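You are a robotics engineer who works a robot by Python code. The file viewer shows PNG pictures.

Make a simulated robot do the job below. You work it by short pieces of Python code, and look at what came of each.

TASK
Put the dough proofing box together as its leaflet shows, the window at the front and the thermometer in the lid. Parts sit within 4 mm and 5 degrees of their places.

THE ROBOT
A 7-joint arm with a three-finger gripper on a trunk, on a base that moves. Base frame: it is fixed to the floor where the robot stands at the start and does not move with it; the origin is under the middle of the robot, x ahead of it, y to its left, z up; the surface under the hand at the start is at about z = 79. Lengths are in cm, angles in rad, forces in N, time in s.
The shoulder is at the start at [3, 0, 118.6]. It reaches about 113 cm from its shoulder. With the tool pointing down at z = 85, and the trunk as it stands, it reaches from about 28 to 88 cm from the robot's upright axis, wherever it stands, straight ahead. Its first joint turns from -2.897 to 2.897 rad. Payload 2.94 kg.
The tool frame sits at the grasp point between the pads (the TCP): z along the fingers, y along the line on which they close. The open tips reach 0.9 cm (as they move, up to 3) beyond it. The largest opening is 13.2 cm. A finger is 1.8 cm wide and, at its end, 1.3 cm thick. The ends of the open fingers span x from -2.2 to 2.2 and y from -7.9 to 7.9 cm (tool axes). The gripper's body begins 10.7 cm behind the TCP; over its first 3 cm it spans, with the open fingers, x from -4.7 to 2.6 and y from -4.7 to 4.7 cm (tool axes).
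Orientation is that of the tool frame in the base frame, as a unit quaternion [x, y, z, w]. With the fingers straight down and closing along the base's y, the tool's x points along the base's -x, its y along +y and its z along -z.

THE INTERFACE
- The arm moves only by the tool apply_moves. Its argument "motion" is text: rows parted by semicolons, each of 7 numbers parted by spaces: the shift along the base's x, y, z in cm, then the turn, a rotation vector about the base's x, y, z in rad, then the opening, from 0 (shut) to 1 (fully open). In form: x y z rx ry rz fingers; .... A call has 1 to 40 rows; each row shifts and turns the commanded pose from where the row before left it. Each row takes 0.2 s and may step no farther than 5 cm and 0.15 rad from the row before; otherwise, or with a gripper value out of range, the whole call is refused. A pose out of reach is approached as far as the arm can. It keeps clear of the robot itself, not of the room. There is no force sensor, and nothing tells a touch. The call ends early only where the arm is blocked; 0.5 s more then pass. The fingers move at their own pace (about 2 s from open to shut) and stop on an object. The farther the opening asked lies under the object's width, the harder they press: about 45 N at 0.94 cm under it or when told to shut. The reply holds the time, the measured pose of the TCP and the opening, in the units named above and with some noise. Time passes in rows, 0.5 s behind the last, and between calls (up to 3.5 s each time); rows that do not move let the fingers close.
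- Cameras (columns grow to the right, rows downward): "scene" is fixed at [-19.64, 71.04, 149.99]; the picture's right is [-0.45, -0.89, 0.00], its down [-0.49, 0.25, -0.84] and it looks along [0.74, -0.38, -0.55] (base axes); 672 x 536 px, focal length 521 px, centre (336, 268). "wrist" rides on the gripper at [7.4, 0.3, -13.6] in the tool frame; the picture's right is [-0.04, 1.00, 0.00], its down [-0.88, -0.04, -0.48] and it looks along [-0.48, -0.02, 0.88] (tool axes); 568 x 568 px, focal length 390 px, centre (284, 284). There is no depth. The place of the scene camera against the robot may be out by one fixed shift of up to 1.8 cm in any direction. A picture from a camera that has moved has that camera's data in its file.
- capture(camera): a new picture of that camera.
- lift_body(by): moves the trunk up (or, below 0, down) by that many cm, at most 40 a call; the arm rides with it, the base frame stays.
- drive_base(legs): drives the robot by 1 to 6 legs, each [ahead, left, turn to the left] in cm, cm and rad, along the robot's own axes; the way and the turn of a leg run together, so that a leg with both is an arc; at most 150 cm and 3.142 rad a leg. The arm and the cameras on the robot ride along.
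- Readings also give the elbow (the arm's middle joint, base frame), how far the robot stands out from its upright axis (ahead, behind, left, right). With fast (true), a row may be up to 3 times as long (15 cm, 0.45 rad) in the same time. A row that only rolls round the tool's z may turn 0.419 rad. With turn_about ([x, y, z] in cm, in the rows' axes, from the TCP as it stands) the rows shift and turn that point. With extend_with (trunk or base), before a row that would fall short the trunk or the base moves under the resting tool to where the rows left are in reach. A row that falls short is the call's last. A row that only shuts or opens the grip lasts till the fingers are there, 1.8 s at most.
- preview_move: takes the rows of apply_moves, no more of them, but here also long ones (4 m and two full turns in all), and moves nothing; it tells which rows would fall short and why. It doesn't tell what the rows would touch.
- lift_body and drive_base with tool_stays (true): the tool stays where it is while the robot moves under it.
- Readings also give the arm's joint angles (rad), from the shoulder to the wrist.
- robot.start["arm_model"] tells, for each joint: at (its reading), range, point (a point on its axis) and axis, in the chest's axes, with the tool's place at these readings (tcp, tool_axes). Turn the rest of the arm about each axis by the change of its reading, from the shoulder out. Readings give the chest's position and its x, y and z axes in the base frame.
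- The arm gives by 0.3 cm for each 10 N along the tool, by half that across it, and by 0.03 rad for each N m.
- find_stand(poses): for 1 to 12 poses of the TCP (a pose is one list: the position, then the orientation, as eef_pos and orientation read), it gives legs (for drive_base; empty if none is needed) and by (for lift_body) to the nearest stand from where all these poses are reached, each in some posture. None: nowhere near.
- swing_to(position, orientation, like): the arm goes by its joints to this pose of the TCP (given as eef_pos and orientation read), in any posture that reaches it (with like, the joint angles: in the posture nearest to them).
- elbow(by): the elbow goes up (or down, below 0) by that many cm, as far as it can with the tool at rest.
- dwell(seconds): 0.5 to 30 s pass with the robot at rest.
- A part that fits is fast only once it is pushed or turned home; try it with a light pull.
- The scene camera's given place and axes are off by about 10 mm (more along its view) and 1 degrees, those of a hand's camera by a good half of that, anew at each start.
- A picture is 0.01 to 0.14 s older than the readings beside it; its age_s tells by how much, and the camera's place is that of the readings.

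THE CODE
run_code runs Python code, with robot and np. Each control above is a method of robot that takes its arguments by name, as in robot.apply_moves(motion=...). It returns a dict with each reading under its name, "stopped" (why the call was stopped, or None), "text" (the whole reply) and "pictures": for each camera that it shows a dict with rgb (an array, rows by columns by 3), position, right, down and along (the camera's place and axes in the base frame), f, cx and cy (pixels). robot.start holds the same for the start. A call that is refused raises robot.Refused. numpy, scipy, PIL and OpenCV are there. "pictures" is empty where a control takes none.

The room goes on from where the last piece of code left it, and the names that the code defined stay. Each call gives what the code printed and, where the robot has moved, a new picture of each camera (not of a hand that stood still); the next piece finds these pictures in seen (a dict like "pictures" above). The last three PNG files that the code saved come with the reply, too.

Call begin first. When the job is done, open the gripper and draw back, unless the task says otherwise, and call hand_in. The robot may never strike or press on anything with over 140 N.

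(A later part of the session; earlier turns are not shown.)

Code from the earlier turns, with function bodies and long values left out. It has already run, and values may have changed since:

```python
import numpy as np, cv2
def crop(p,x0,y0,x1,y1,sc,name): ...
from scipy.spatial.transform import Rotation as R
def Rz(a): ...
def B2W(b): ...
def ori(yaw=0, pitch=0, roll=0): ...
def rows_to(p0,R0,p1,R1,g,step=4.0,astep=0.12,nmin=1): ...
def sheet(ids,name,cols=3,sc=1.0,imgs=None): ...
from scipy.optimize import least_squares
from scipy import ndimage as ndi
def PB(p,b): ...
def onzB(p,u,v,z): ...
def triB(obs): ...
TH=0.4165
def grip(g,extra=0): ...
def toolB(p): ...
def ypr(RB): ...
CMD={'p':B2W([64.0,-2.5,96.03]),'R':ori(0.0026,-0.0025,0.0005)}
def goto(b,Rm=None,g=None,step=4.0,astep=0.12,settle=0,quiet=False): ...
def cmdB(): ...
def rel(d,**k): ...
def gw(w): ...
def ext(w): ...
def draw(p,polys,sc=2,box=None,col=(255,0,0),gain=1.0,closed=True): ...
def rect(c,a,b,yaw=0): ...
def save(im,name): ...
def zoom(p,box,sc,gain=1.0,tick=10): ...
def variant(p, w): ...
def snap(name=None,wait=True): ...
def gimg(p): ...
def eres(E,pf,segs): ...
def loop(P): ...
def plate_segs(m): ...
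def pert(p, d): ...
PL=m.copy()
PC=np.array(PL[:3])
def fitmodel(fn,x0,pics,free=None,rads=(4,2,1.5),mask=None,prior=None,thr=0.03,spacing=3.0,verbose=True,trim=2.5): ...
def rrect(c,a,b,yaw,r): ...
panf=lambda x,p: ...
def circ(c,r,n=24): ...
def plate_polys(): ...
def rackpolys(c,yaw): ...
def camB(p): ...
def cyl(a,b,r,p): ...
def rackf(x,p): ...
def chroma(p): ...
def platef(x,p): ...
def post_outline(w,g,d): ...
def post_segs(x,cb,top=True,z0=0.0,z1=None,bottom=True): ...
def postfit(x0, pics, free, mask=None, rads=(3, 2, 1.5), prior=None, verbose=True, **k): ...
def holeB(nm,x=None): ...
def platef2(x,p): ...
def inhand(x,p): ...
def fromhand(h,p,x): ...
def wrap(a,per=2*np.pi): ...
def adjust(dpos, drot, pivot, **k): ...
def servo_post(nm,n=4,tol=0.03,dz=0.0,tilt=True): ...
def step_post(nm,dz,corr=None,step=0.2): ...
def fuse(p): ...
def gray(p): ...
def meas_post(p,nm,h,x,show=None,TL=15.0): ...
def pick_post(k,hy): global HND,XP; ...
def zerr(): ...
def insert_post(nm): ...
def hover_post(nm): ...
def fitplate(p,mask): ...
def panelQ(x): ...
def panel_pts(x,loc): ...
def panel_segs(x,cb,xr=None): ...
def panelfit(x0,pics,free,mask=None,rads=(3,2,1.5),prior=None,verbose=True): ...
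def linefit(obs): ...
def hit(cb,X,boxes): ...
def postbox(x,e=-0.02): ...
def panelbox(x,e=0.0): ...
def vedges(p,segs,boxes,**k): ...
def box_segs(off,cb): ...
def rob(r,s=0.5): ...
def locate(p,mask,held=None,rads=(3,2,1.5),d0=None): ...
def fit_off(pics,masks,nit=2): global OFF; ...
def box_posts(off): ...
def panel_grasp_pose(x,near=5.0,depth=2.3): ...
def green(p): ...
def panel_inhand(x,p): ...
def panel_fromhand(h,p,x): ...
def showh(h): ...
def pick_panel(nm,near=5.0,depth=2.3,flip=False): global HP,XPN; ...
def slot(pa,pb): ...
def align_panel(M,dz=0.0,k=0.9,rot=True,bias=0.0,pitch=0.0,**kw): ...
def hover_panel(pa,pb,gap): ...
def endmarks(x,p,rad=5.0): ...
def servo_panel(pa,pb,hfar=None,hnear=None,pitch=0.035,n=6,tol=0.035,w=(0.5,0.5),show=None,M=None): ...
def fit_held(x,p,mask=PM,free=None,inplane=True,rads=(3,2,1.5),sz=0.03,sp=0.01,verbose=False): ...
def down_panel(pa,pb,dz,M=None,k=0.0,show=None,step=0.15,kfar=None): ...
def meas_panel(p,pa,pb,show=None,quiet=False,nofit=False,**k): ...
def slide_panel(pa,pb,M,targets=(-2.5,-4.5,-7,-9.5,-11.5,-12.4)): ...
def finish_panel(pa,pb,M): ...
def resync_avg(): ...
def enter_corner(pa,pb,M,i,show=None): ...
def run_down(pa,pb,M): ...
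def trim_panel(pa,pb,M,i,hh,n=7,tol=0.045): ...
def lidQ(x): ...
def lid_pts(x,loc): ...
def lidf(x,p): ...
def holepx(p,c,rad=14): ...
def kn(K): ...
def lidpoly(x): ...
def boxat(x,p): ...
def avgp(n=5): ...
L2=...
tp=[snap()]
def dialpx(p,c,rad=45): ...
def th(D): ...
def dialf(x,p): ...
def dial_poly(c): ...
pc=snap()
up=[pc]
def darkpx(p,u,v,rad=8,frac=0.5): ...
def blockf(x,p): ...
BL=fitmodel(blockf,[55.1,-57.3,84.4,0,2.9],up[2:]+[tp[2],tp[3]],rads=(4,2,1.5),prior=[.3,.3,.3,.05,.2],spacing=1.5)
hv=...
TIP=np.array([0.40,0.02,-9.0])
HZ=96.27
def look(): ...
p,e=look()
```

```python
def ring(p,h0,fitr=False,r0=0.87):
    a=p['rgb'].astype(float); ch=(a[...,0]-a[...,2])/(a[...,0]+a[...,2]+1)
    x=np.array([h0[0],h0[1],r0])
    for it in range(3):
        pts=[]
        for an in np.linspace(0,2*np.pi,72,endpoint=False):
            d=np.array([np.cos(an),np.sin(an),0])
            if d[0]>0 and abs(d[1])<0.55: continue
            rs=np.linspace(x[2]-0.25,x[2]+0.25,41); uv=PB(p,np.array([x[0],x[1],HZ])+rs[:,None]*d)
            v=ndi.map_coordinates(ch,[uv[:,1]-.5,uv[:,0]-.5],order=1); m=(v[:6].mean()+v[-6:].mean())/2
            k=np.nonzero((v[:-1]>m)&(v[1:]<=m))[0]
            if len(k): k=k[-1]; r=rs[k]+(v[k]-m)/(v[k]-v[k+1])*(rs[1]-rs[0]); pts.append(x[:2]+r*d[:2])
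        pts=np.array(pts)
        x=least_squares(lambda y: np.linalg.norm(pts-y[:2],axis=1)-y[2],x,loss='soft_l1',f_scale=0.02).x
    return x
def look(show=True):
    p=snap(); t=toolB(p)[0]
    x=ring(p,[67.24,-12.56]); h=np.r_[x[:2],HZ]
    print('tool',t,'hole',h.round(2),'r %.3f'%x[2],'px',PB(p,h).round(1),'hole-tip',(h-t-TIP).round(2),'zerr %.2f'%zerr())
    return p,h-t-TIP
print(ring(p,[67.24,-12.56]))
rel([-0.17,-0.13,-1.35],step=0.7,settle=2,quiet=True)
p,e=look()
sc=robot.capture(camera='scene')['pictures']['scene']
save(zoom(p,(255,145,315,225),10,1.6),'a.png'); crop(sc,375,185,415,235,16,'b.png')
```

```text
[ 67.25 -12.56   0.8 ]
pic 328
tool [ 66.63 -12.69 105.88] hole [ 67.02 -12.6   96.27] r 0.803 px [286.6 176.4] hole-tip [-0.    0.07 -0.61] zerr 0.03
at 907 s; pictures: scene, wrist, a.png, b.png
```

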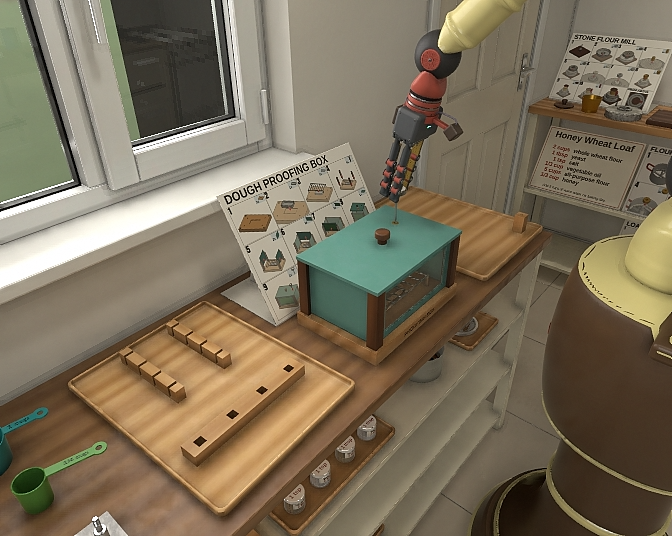

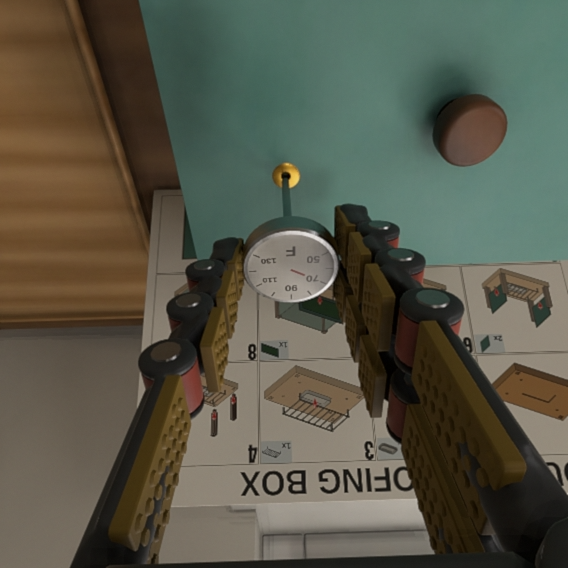

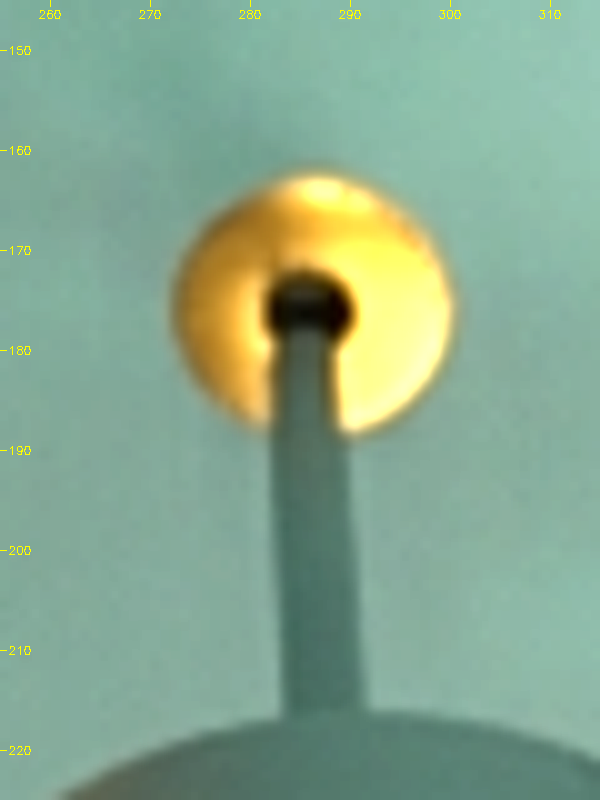

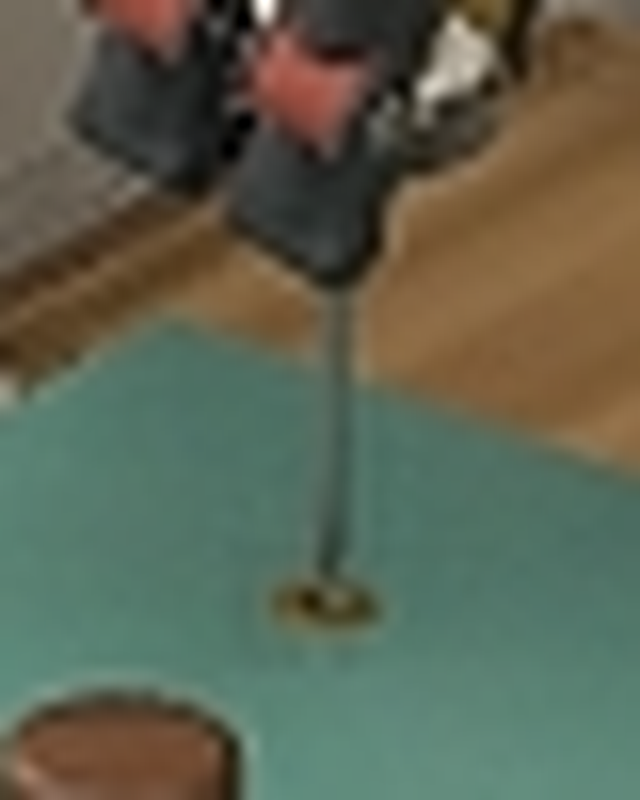

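```python
ps=[]
for d in [[0,0.02,-0.3],[0,0,-0.3],[0,0,-0.3],[0,0,-0.3]]:
    rel(d,settle=1,quiet=True); p,e=look(); ps.append(p)
    if zerr()>0.35: break
sheet([p['id'] for p in ps],'a.png',4,1,[zoom(p,(262,155,312,245),8,1.6) for p in ps])
```

```text
pic 329
tool [ 66.61 -12.67 105.54] hole [ 67.   -12.58  96.27] r 0.803 px [286.5 178.9] hole-tip [-0.01  0.07 -0.27] zerr -0.07
pic 330
tool [ 66.74 -12.7  105.38] hole [ 67.25 -12.56  96.27] r 0.809 px [287.6 182.3] hole-tip [ 0.11  0.11 -0.11] zerr 0.10
pic 331
tool [ 66.62 -12.68 104.99] hole [ 67.11 -12.57  96.27] r 0.805 px [287.5 185.4] hole-tip [0.09 0.09 0.28] zerr 0.22
pic 332
tool [ 66.62 -12.68 104.67] hole [ 67.07 -12.6   96.27] r 0.803 px [286.9 187.2] hole-tip [0.05 0.06 0.6 ] zerr 0.06
at 912 s; pictures: scene, wrist, a.png
```

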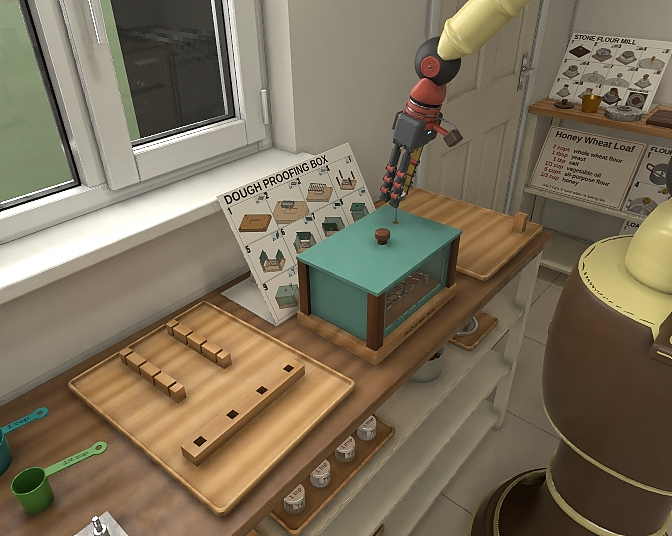

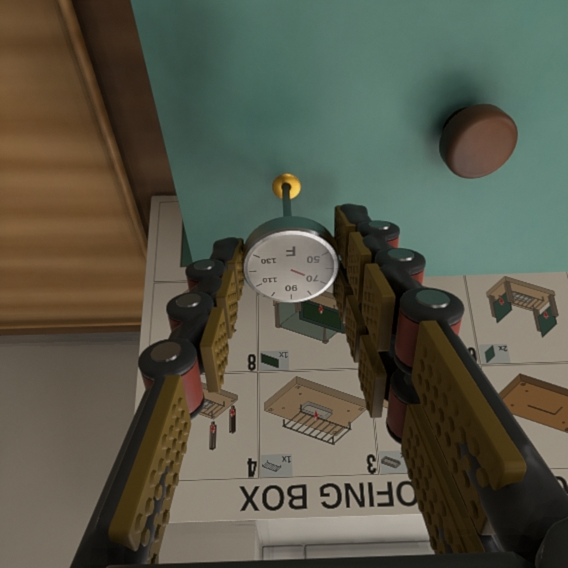

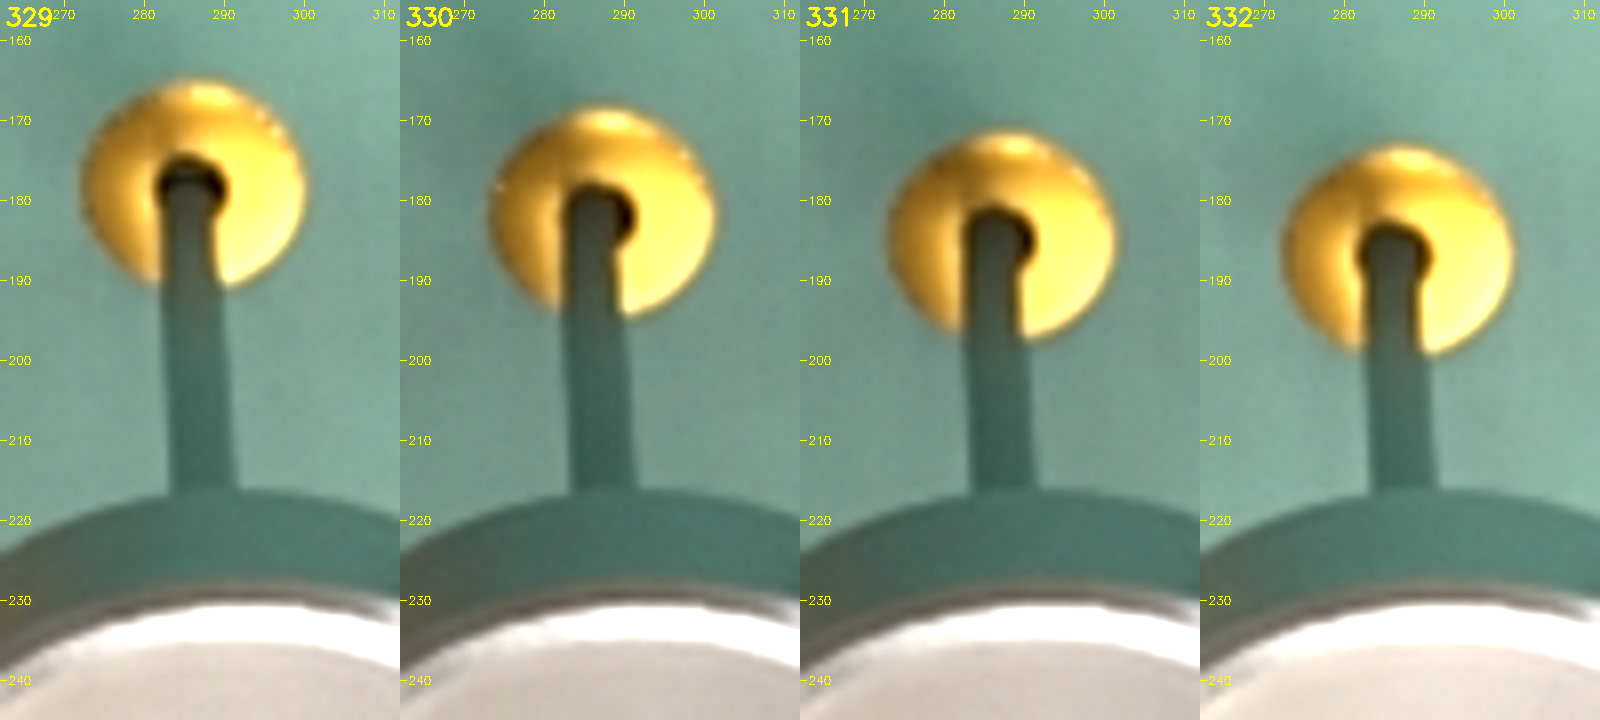

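```python
b=cmdB(); ps=[]
for z in [104,103.2,102.4,101.6,100.8,100.3,99.9]:
    goto([b[0],b[1]+0.03,z],settle=1,step=0.5,quiet=True); P,A=avgp(2)
    if z in (103.2,101.6,99.9): ps.append(snap())
    if P[2]-z>0.33: print('contact'); break
sc=robot.capture(camera='scene')['pictures']['scene']
sheet([p['id'] for p in ps],'a.png',3,1,[zoom(p,(220,170,370,320),4,1.6) for p in ps]); crop(sc,365,180,425,250,12,'b.png')
```

```text
avg B 66.72 -12.65 104.01 ypr 0.0010 0.2489 0.0047 err [ 0.19 -0.02  0.01]
avg B 66.66 -12.65 103.26 ypr 0.0011 0.2477 0.0039 err [ 0.13 -0.02  0.06]
pic 333
avg B 66.64 -12.66 102.59 ypr 0.0010 0.2489 0.0047 err [ 0.11 -0.03  0.19]
avg B 66.58 -12.69 101.67 ypr 0.0011 0.2477 0.0039 err [ 0.05 -0.06  0.07]
pic 334
avg B 66.67 -12.61 100.90 ypr 0.0012 0.2466 0.0031 err [0.14 0.02 0.1 ]
avg B 66.52 -12.61 100.31 ypr 0.0010 0.2489 0.0047 err [-0.01  0.02  0.01]
avg B 66.55 -12.71 100.00 ypr 0.0010 0.2489 0.0047 err [ 0.02 -0.08  0.09]
pic 335
at 923 s; pictures: scene, wrist, a.png, b.png
```

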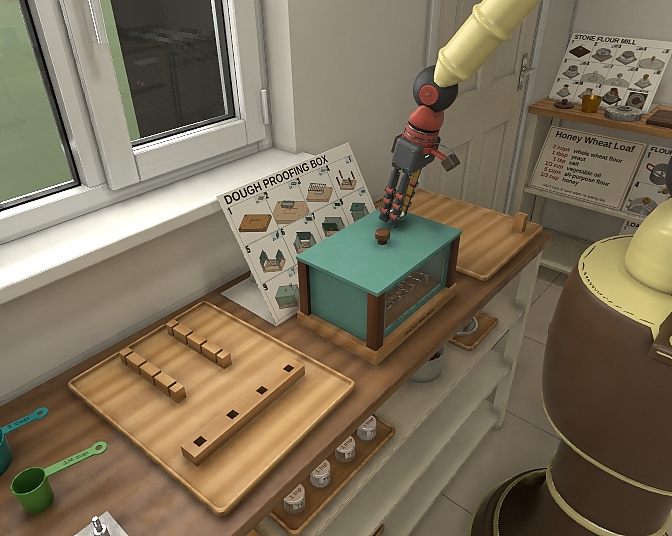

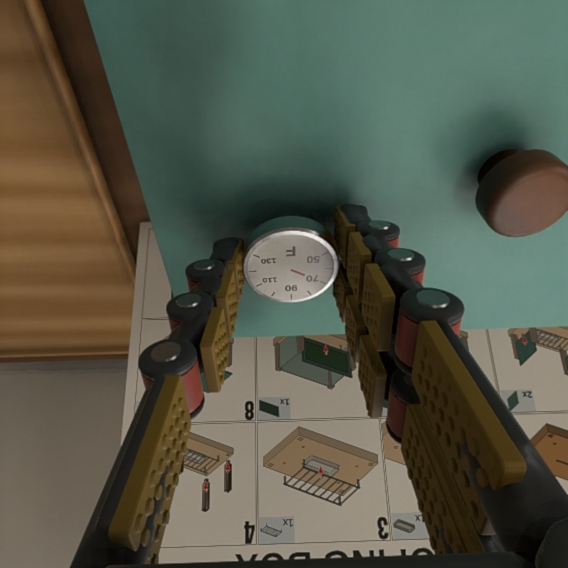

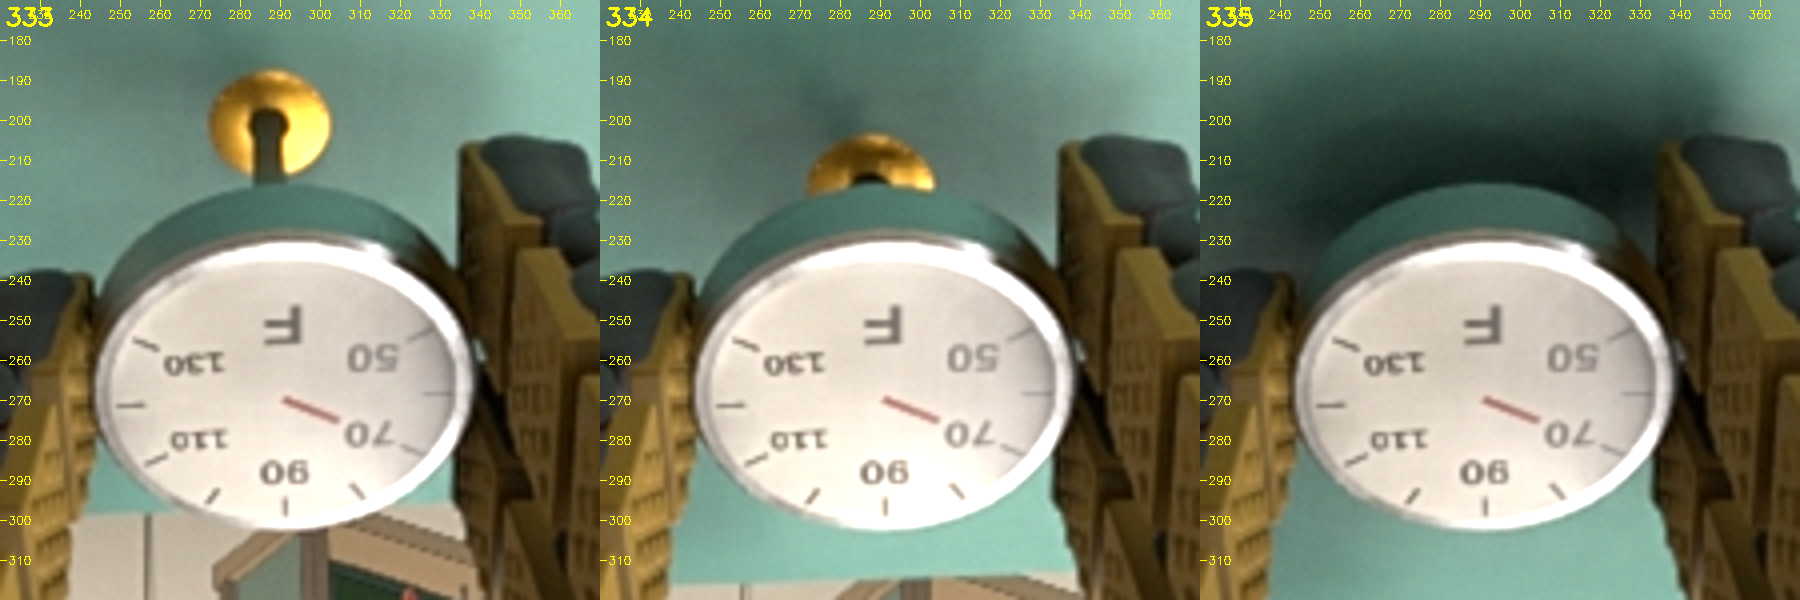

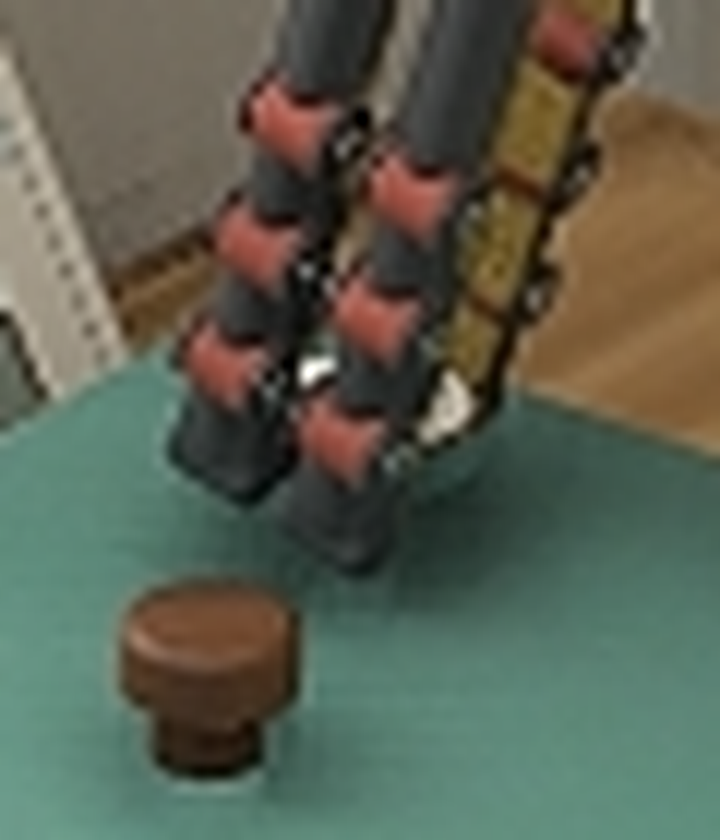

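```python
b=cmdB(); goto([b[0],b[1],99.68],settle=1,quiet=True); P,A=avgp(3)
p1=snap()
for w in [3.8,4.15,4.5]:
    grip(gw(w),1)
p2=snap()
grip(gw(6.0),1)
p3=snap()
sheet([p['id'] for p in (p1,p2,p3)],'a.png',3,1,[zoom(p,(220,170,370,320),4,1.4) for p in (p1,p2,p3)])
```

```text
avg B 66.65 -12.60 99.84 ypr 0.0010 0.2489 0.0047 err [0.12 0.03 0.16]
pic 336
opening 4.12
opening 4.15
opening 4.42
pic 337
opening 5.97
pic 338
at 930 s; pictures: scene, wrist, a.png
```

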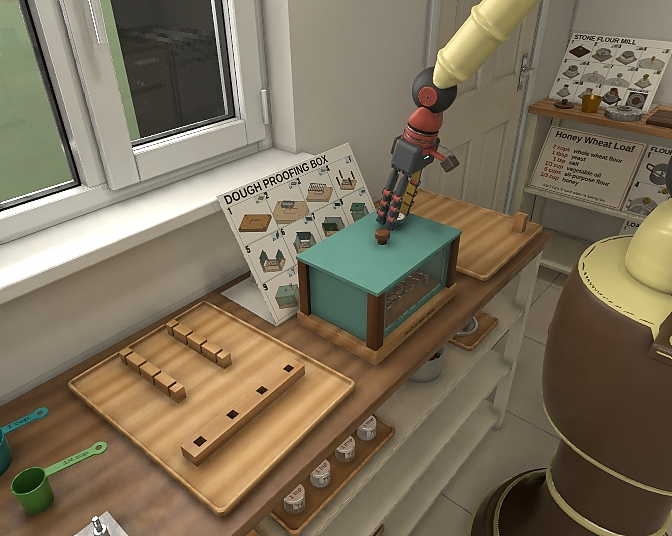

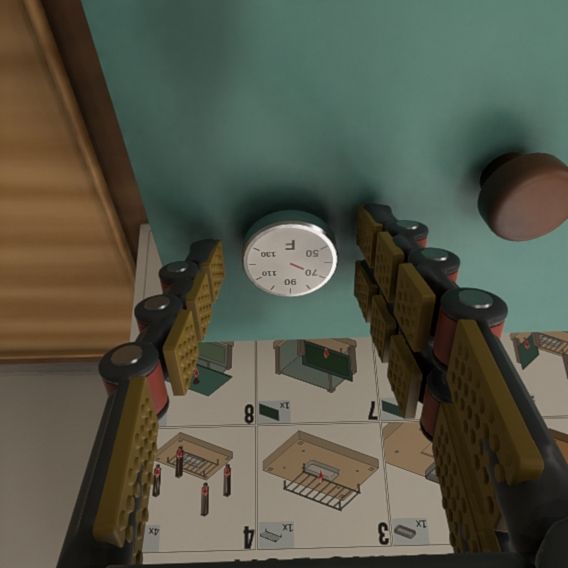

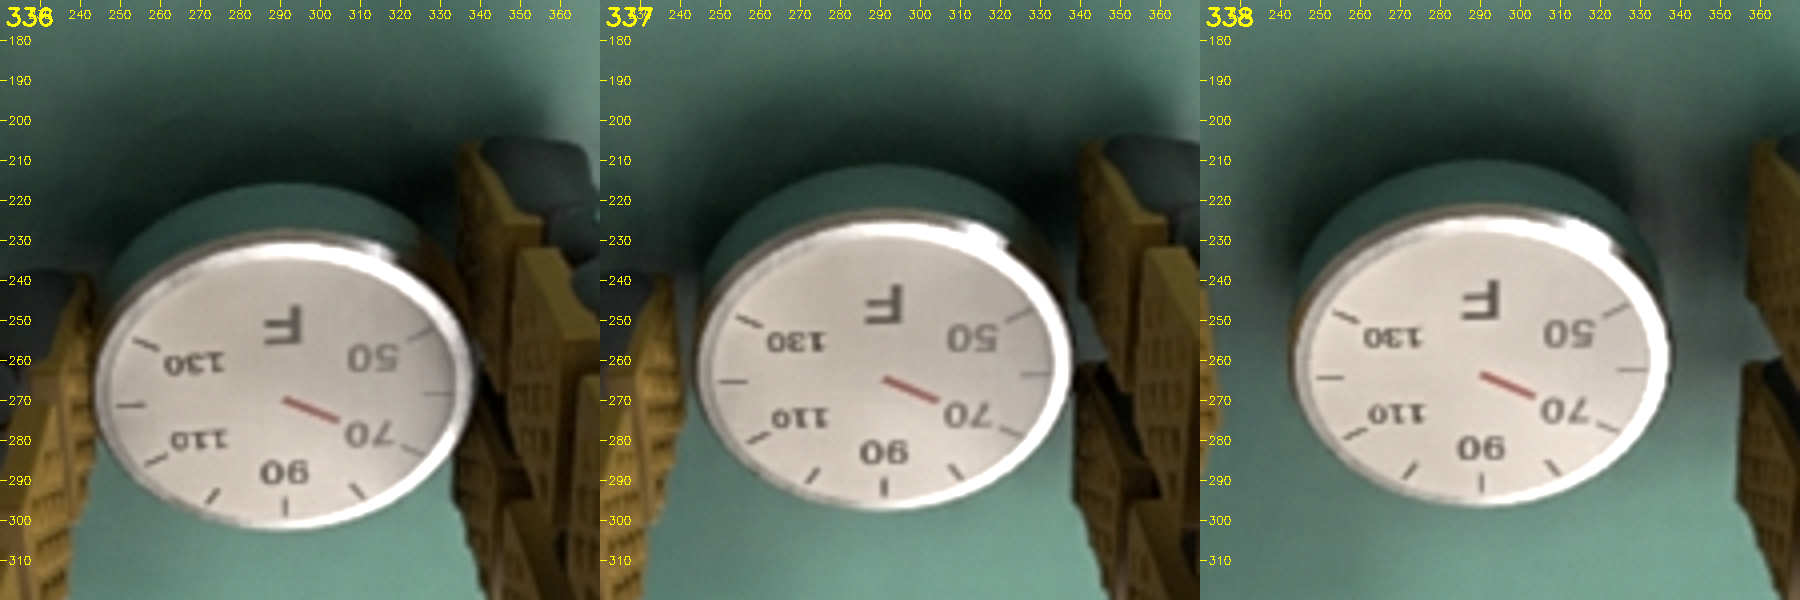

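```python
rel([0,0,7],step=2)
fp=[]
goto([65.5,-12.6,106],ori(0,0),g=1.0,settle=2); fp.append(snap())
goto([62,-23,108],ori(1.1,0.5))
goto([62.5,-22,101.5],ori(1.1,1.0),settle=2,step=2); fp.append(snap())
p=fp[-1]; u,v=PB(p,[67.2,-12.57,97]).astype(int)
sheet([p['id'] for p in fp],'a.png',2,1,[draw(fp[0],[],sc=1.5,gain=1.3),np.rot90(draw(p,[],sc=7.1,box=(u-60,v-60,u+60,v+60),gain=1.7),2).copy()])
```

```text
t 931.1 B [ 66.8  -12.66 106.77] ypr 0.002 0.242 -0.000 err [ 0.27 -0.03  0.09] aerr [-0.0, 0.008, 0.002] open 5.97 
t 932.8 B [ 65.61 -12.58 106.08] ypr 0.005 -0.006 0.001 err [0.11 0.02 0.08] aerr [0.001, 0.006, 0.005] open 13.2 
pic 339
t 936.4 B [ 62.08 -22.96 108.21] ypr 1.099 0.499 0.001 err [0.08 0.04 0.21] aerr [-0.001, 0.001, -0.001] open 13.2 
t 938.7 B [ 62.65 -21.93 101.56] ypr 1.099 1.001 0.001 err [0.15 0.07 0.06] aerr [0.001, 0.0, -0.0] open 13.2 
pic 340
at 939 s; pictures: scene, wrist, a.png
```

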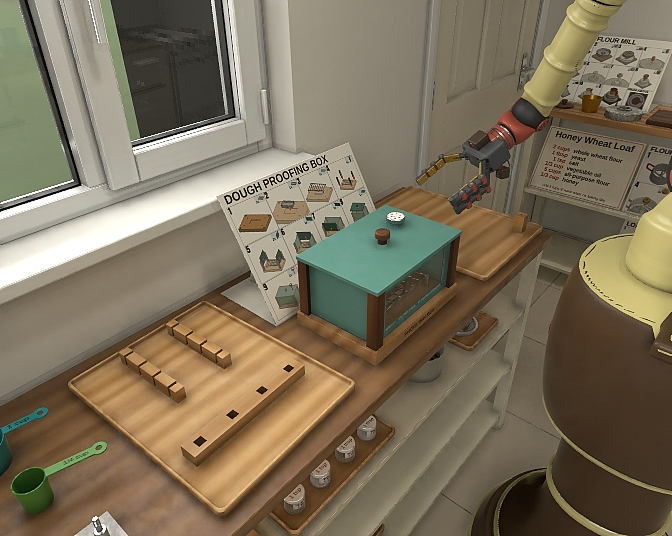

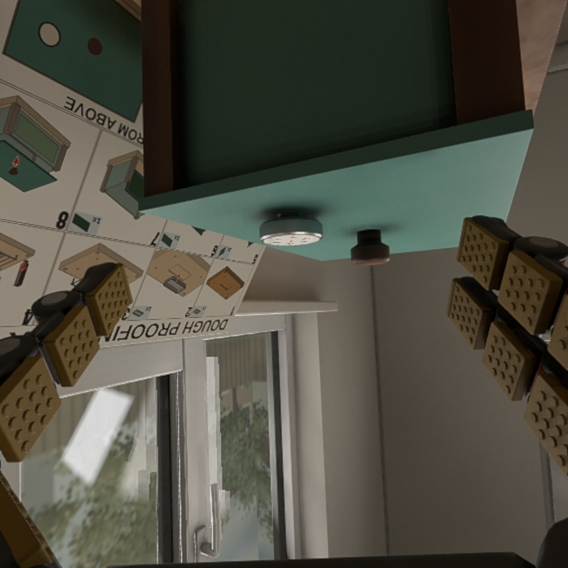

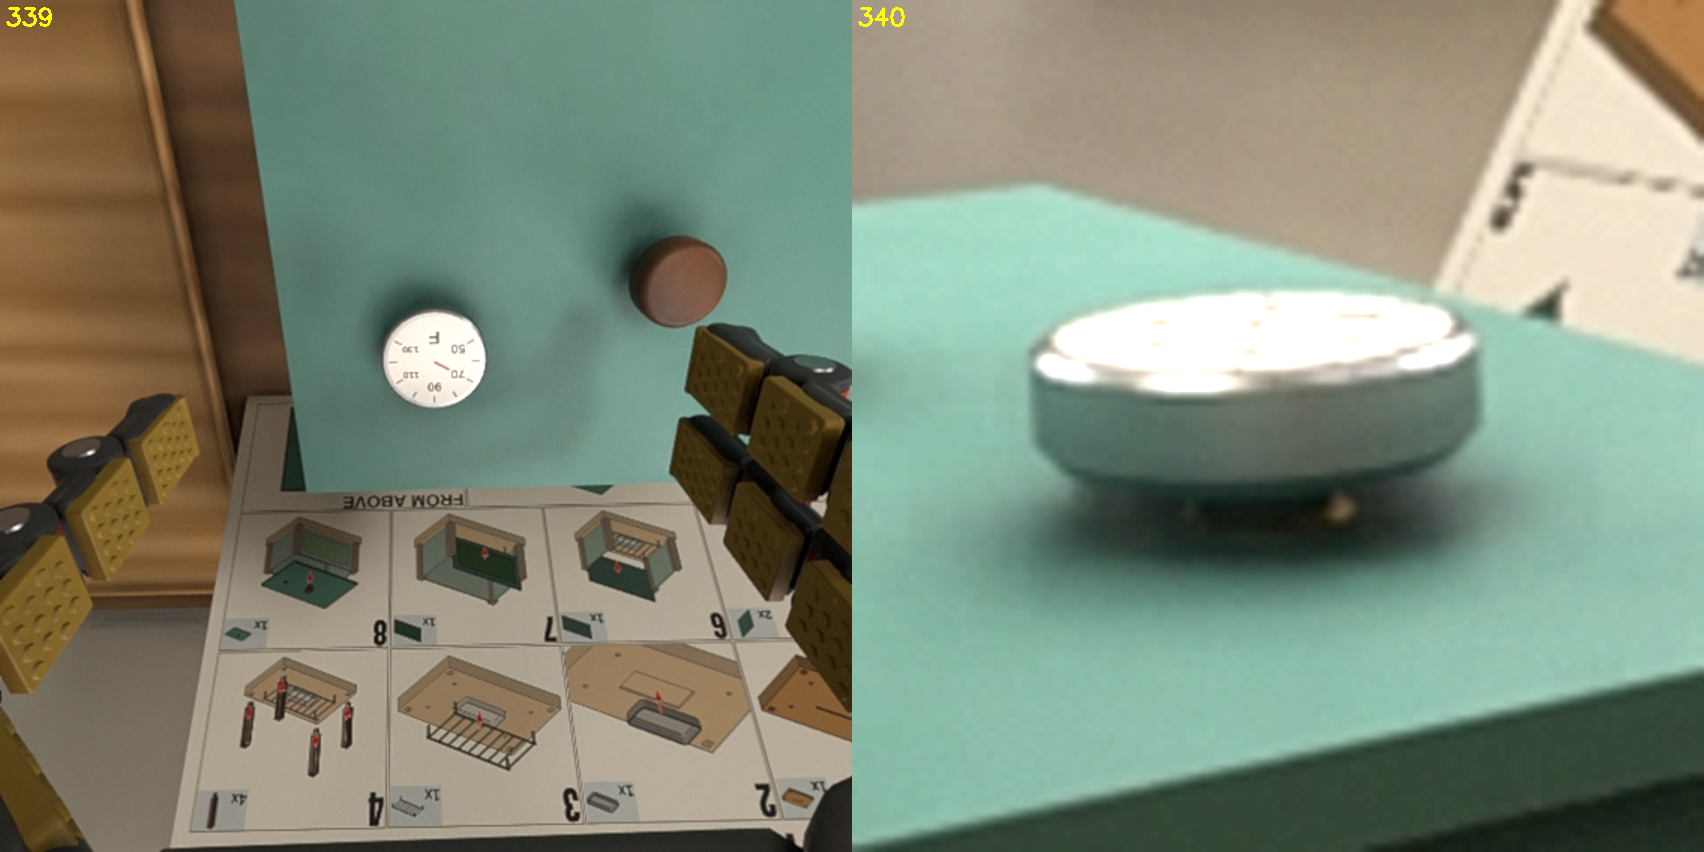

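```python
D2,rs=triB([(p,)+dialpx(p,[67.2,-12.57,97.9],r) for p,r in [(fp[0],42),(p3,55)]]+[(fp[1],)+(u+60-(1254-852)/7.1,v+60-333/7.1)]); print(D2,rs)
p=fp[1]
imA=np.rot90(draw(p,[circ(D2-[0,0,0.15],2.09,48),circ(D2-[0,0,0.95],2.09,48),circ([D2[0],D2[1],96.27],0.8)],sc=7.1,box=(u-60,v-60,u+60,v+60),gain=1.7),2).copy()
goto([60,-24,109],ori(0.9,0.6),quiet=True)
goto([52,-5,109],ori(0,0.3),quiet=True)
rows=rows_to(CMD['p'],CMD['R'],B2W([46,6,96]),ori(-0.55,0.9),1.0,4,0.12)
r=robot.preview_move(motion='; '.join(' '.join('%.4f'%v for v in row) for row in rows)); print(r['text'][:600])
save(imA,'a.png')
```

```text
[ 67.   -12.48  97.84] [[-0.9, 0.6], [0.7, 1.0], [1.0, -0.7]]
every row is in reach
at 944 s; pictures: scene, wrist, a.png
```

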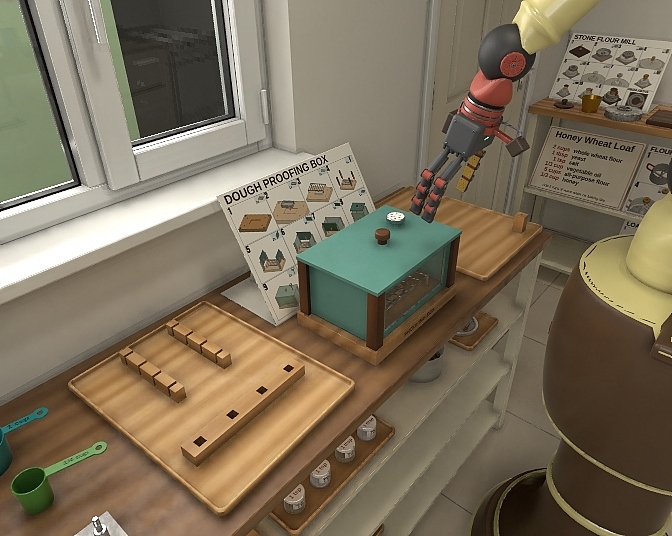

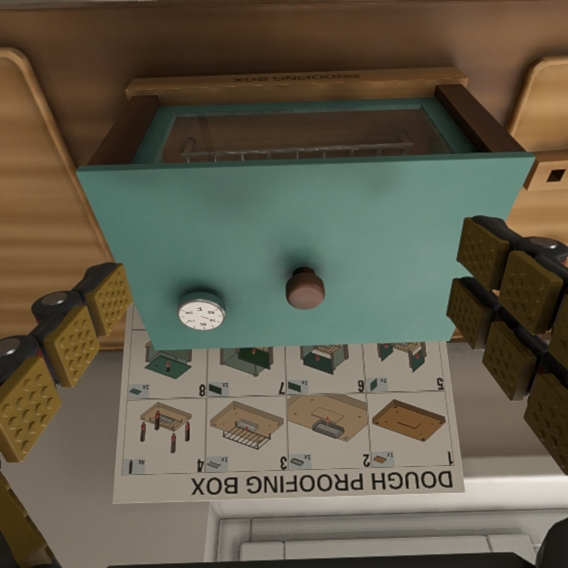

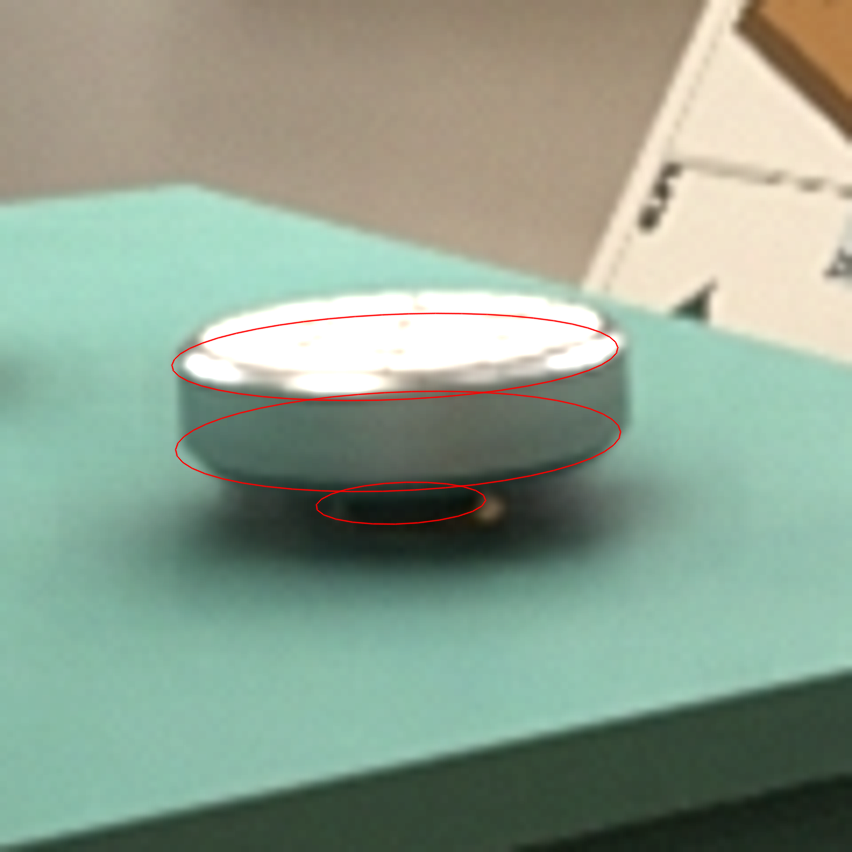

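```python
goto([44,4,109],ori(-0.5,0.5),quiet=True)
goto([44,5,97],ori(-0.55,0.8),settle=2,step=3); pf=snap()
goto([46,2,112],ori(-0.2,0.3),settle=2,step=3)
im=np.rot90(draw(pf,[],sc=2,gain=1.7),2).copy()
im2=np.rot90(draw(pf,[lidpoly(L2),rect(PC,PL[4],PL[5])],sc=1.5,gain=1.7),2).copy()
save(im,'a.png'); save(im2,'b.png')
sc=robot.capture(camera='scene')['pictures']['scene']
s0=robot.start['pictures']['scene']
save(np.hstack([s0['rgb'],sc['rgb']]),'c.png')
```

```text
t 947.0 B [44.12  4.89 97.13] ypr -0.550 0.794 0.002 err [ 0.12 -0.11  0.13] aerr [0.004, 0.004, 0.002] open 13.2 
pic 341
t 949.9 B [ 46.13   1.97 112.11] ypr -0.202 0.297 0.002 err [ 0.13 -0.03  0.11] aerr [0.003, 0.002, -0.001] open 13.2
at 950 s; pictures: scene, wrist, a.png, b.png, c.png
```

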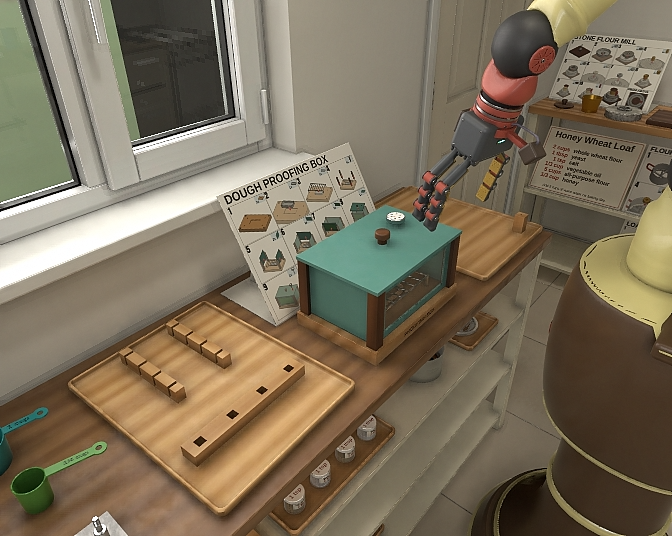

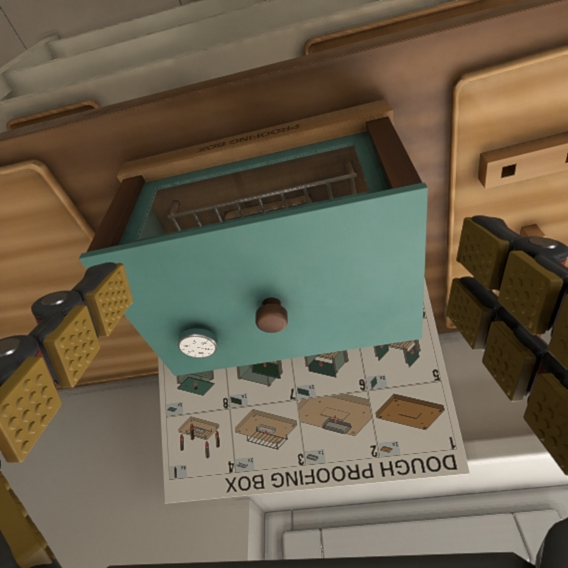

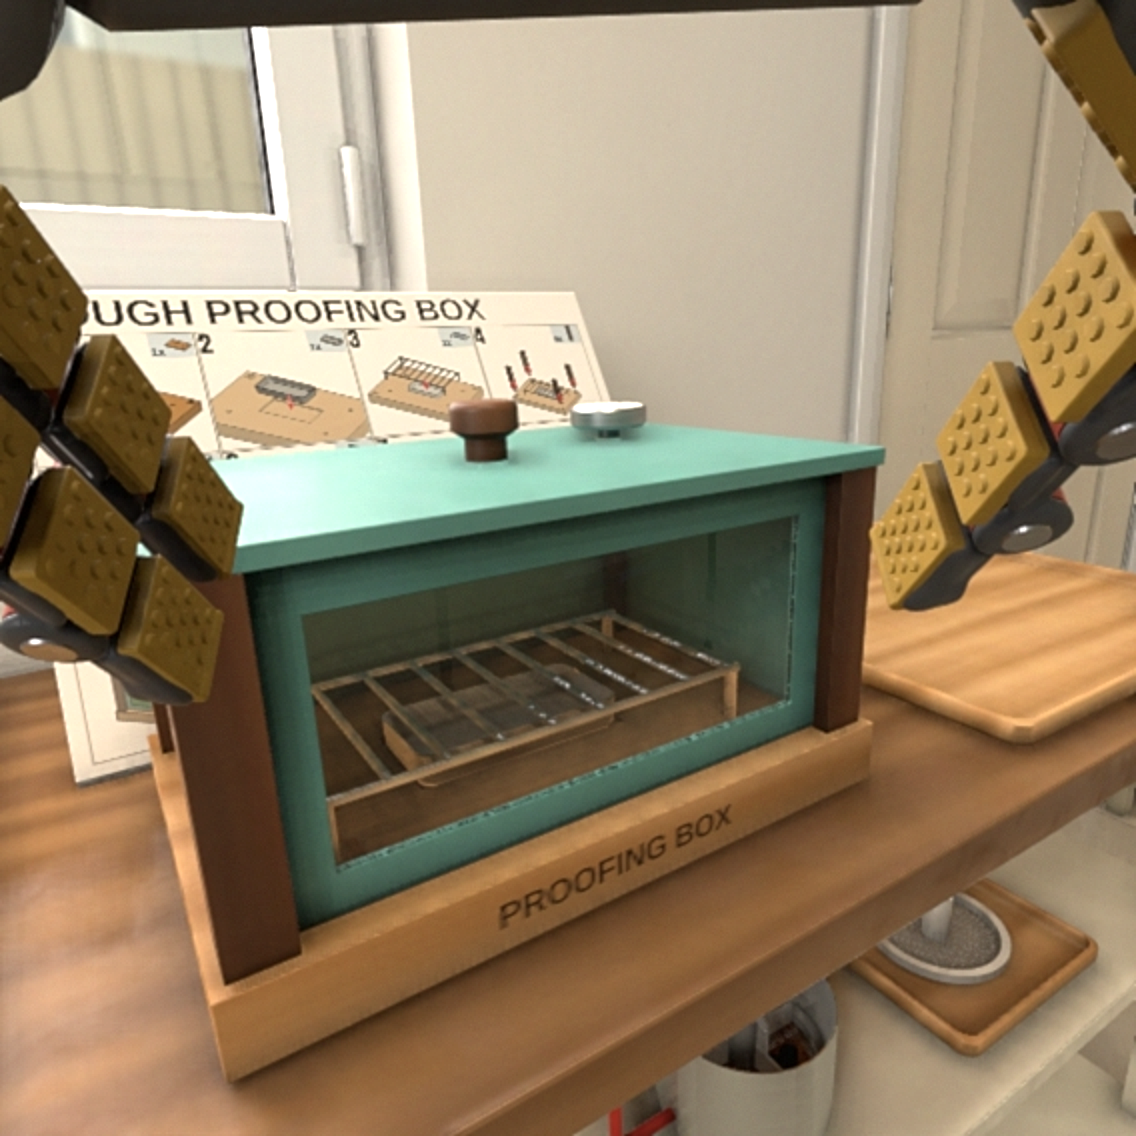

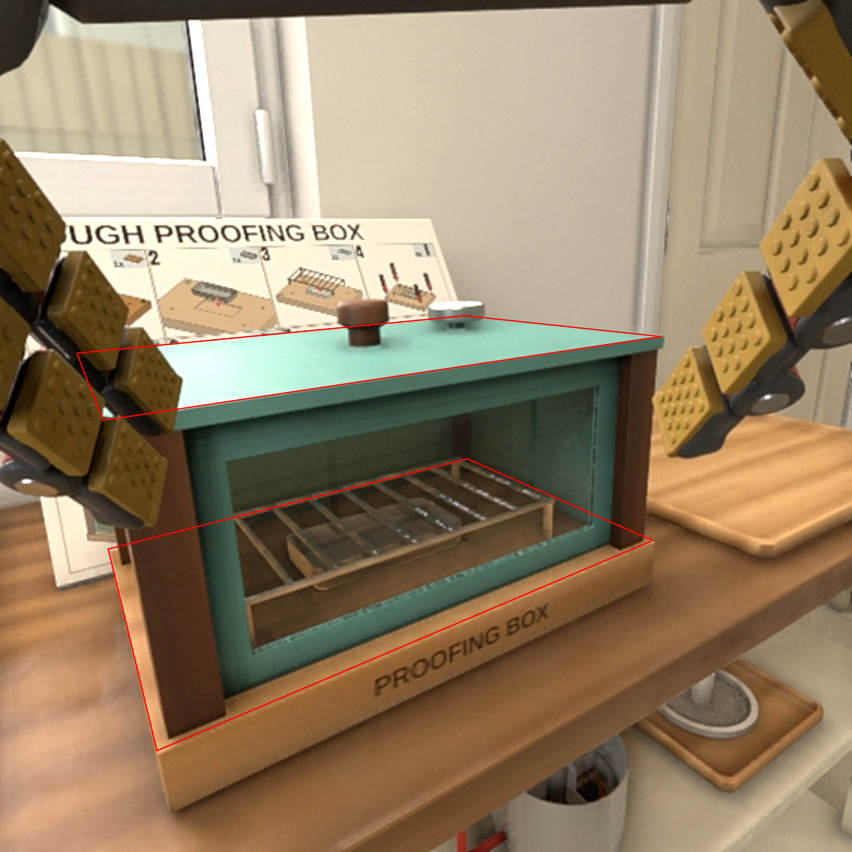

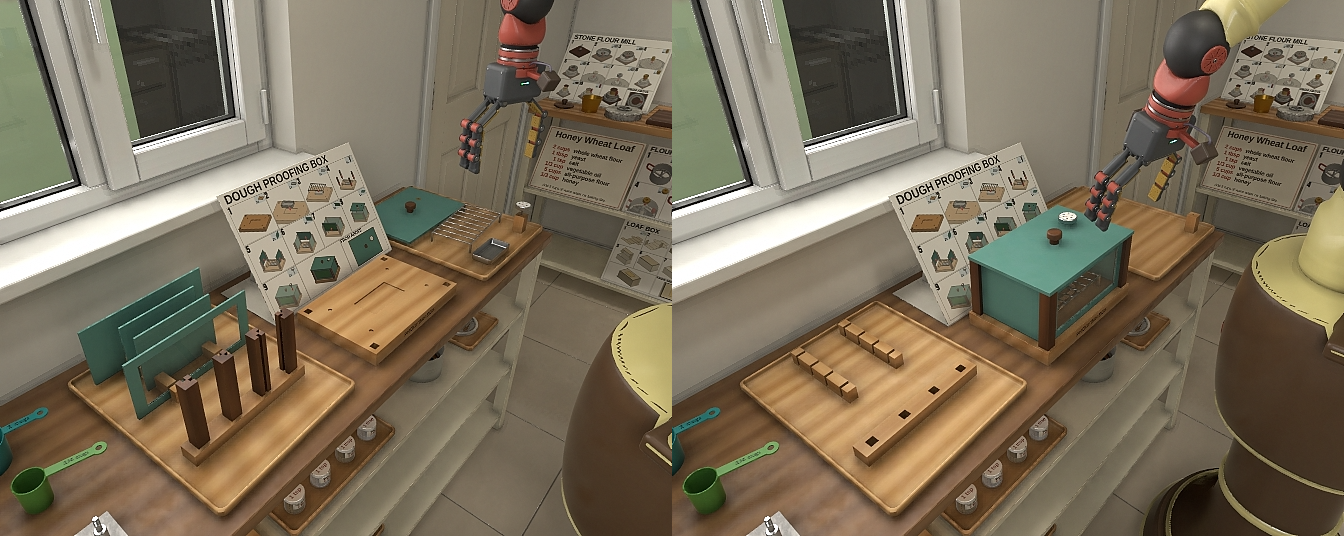

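Request:
hand_in()

```text
Handed in.
```

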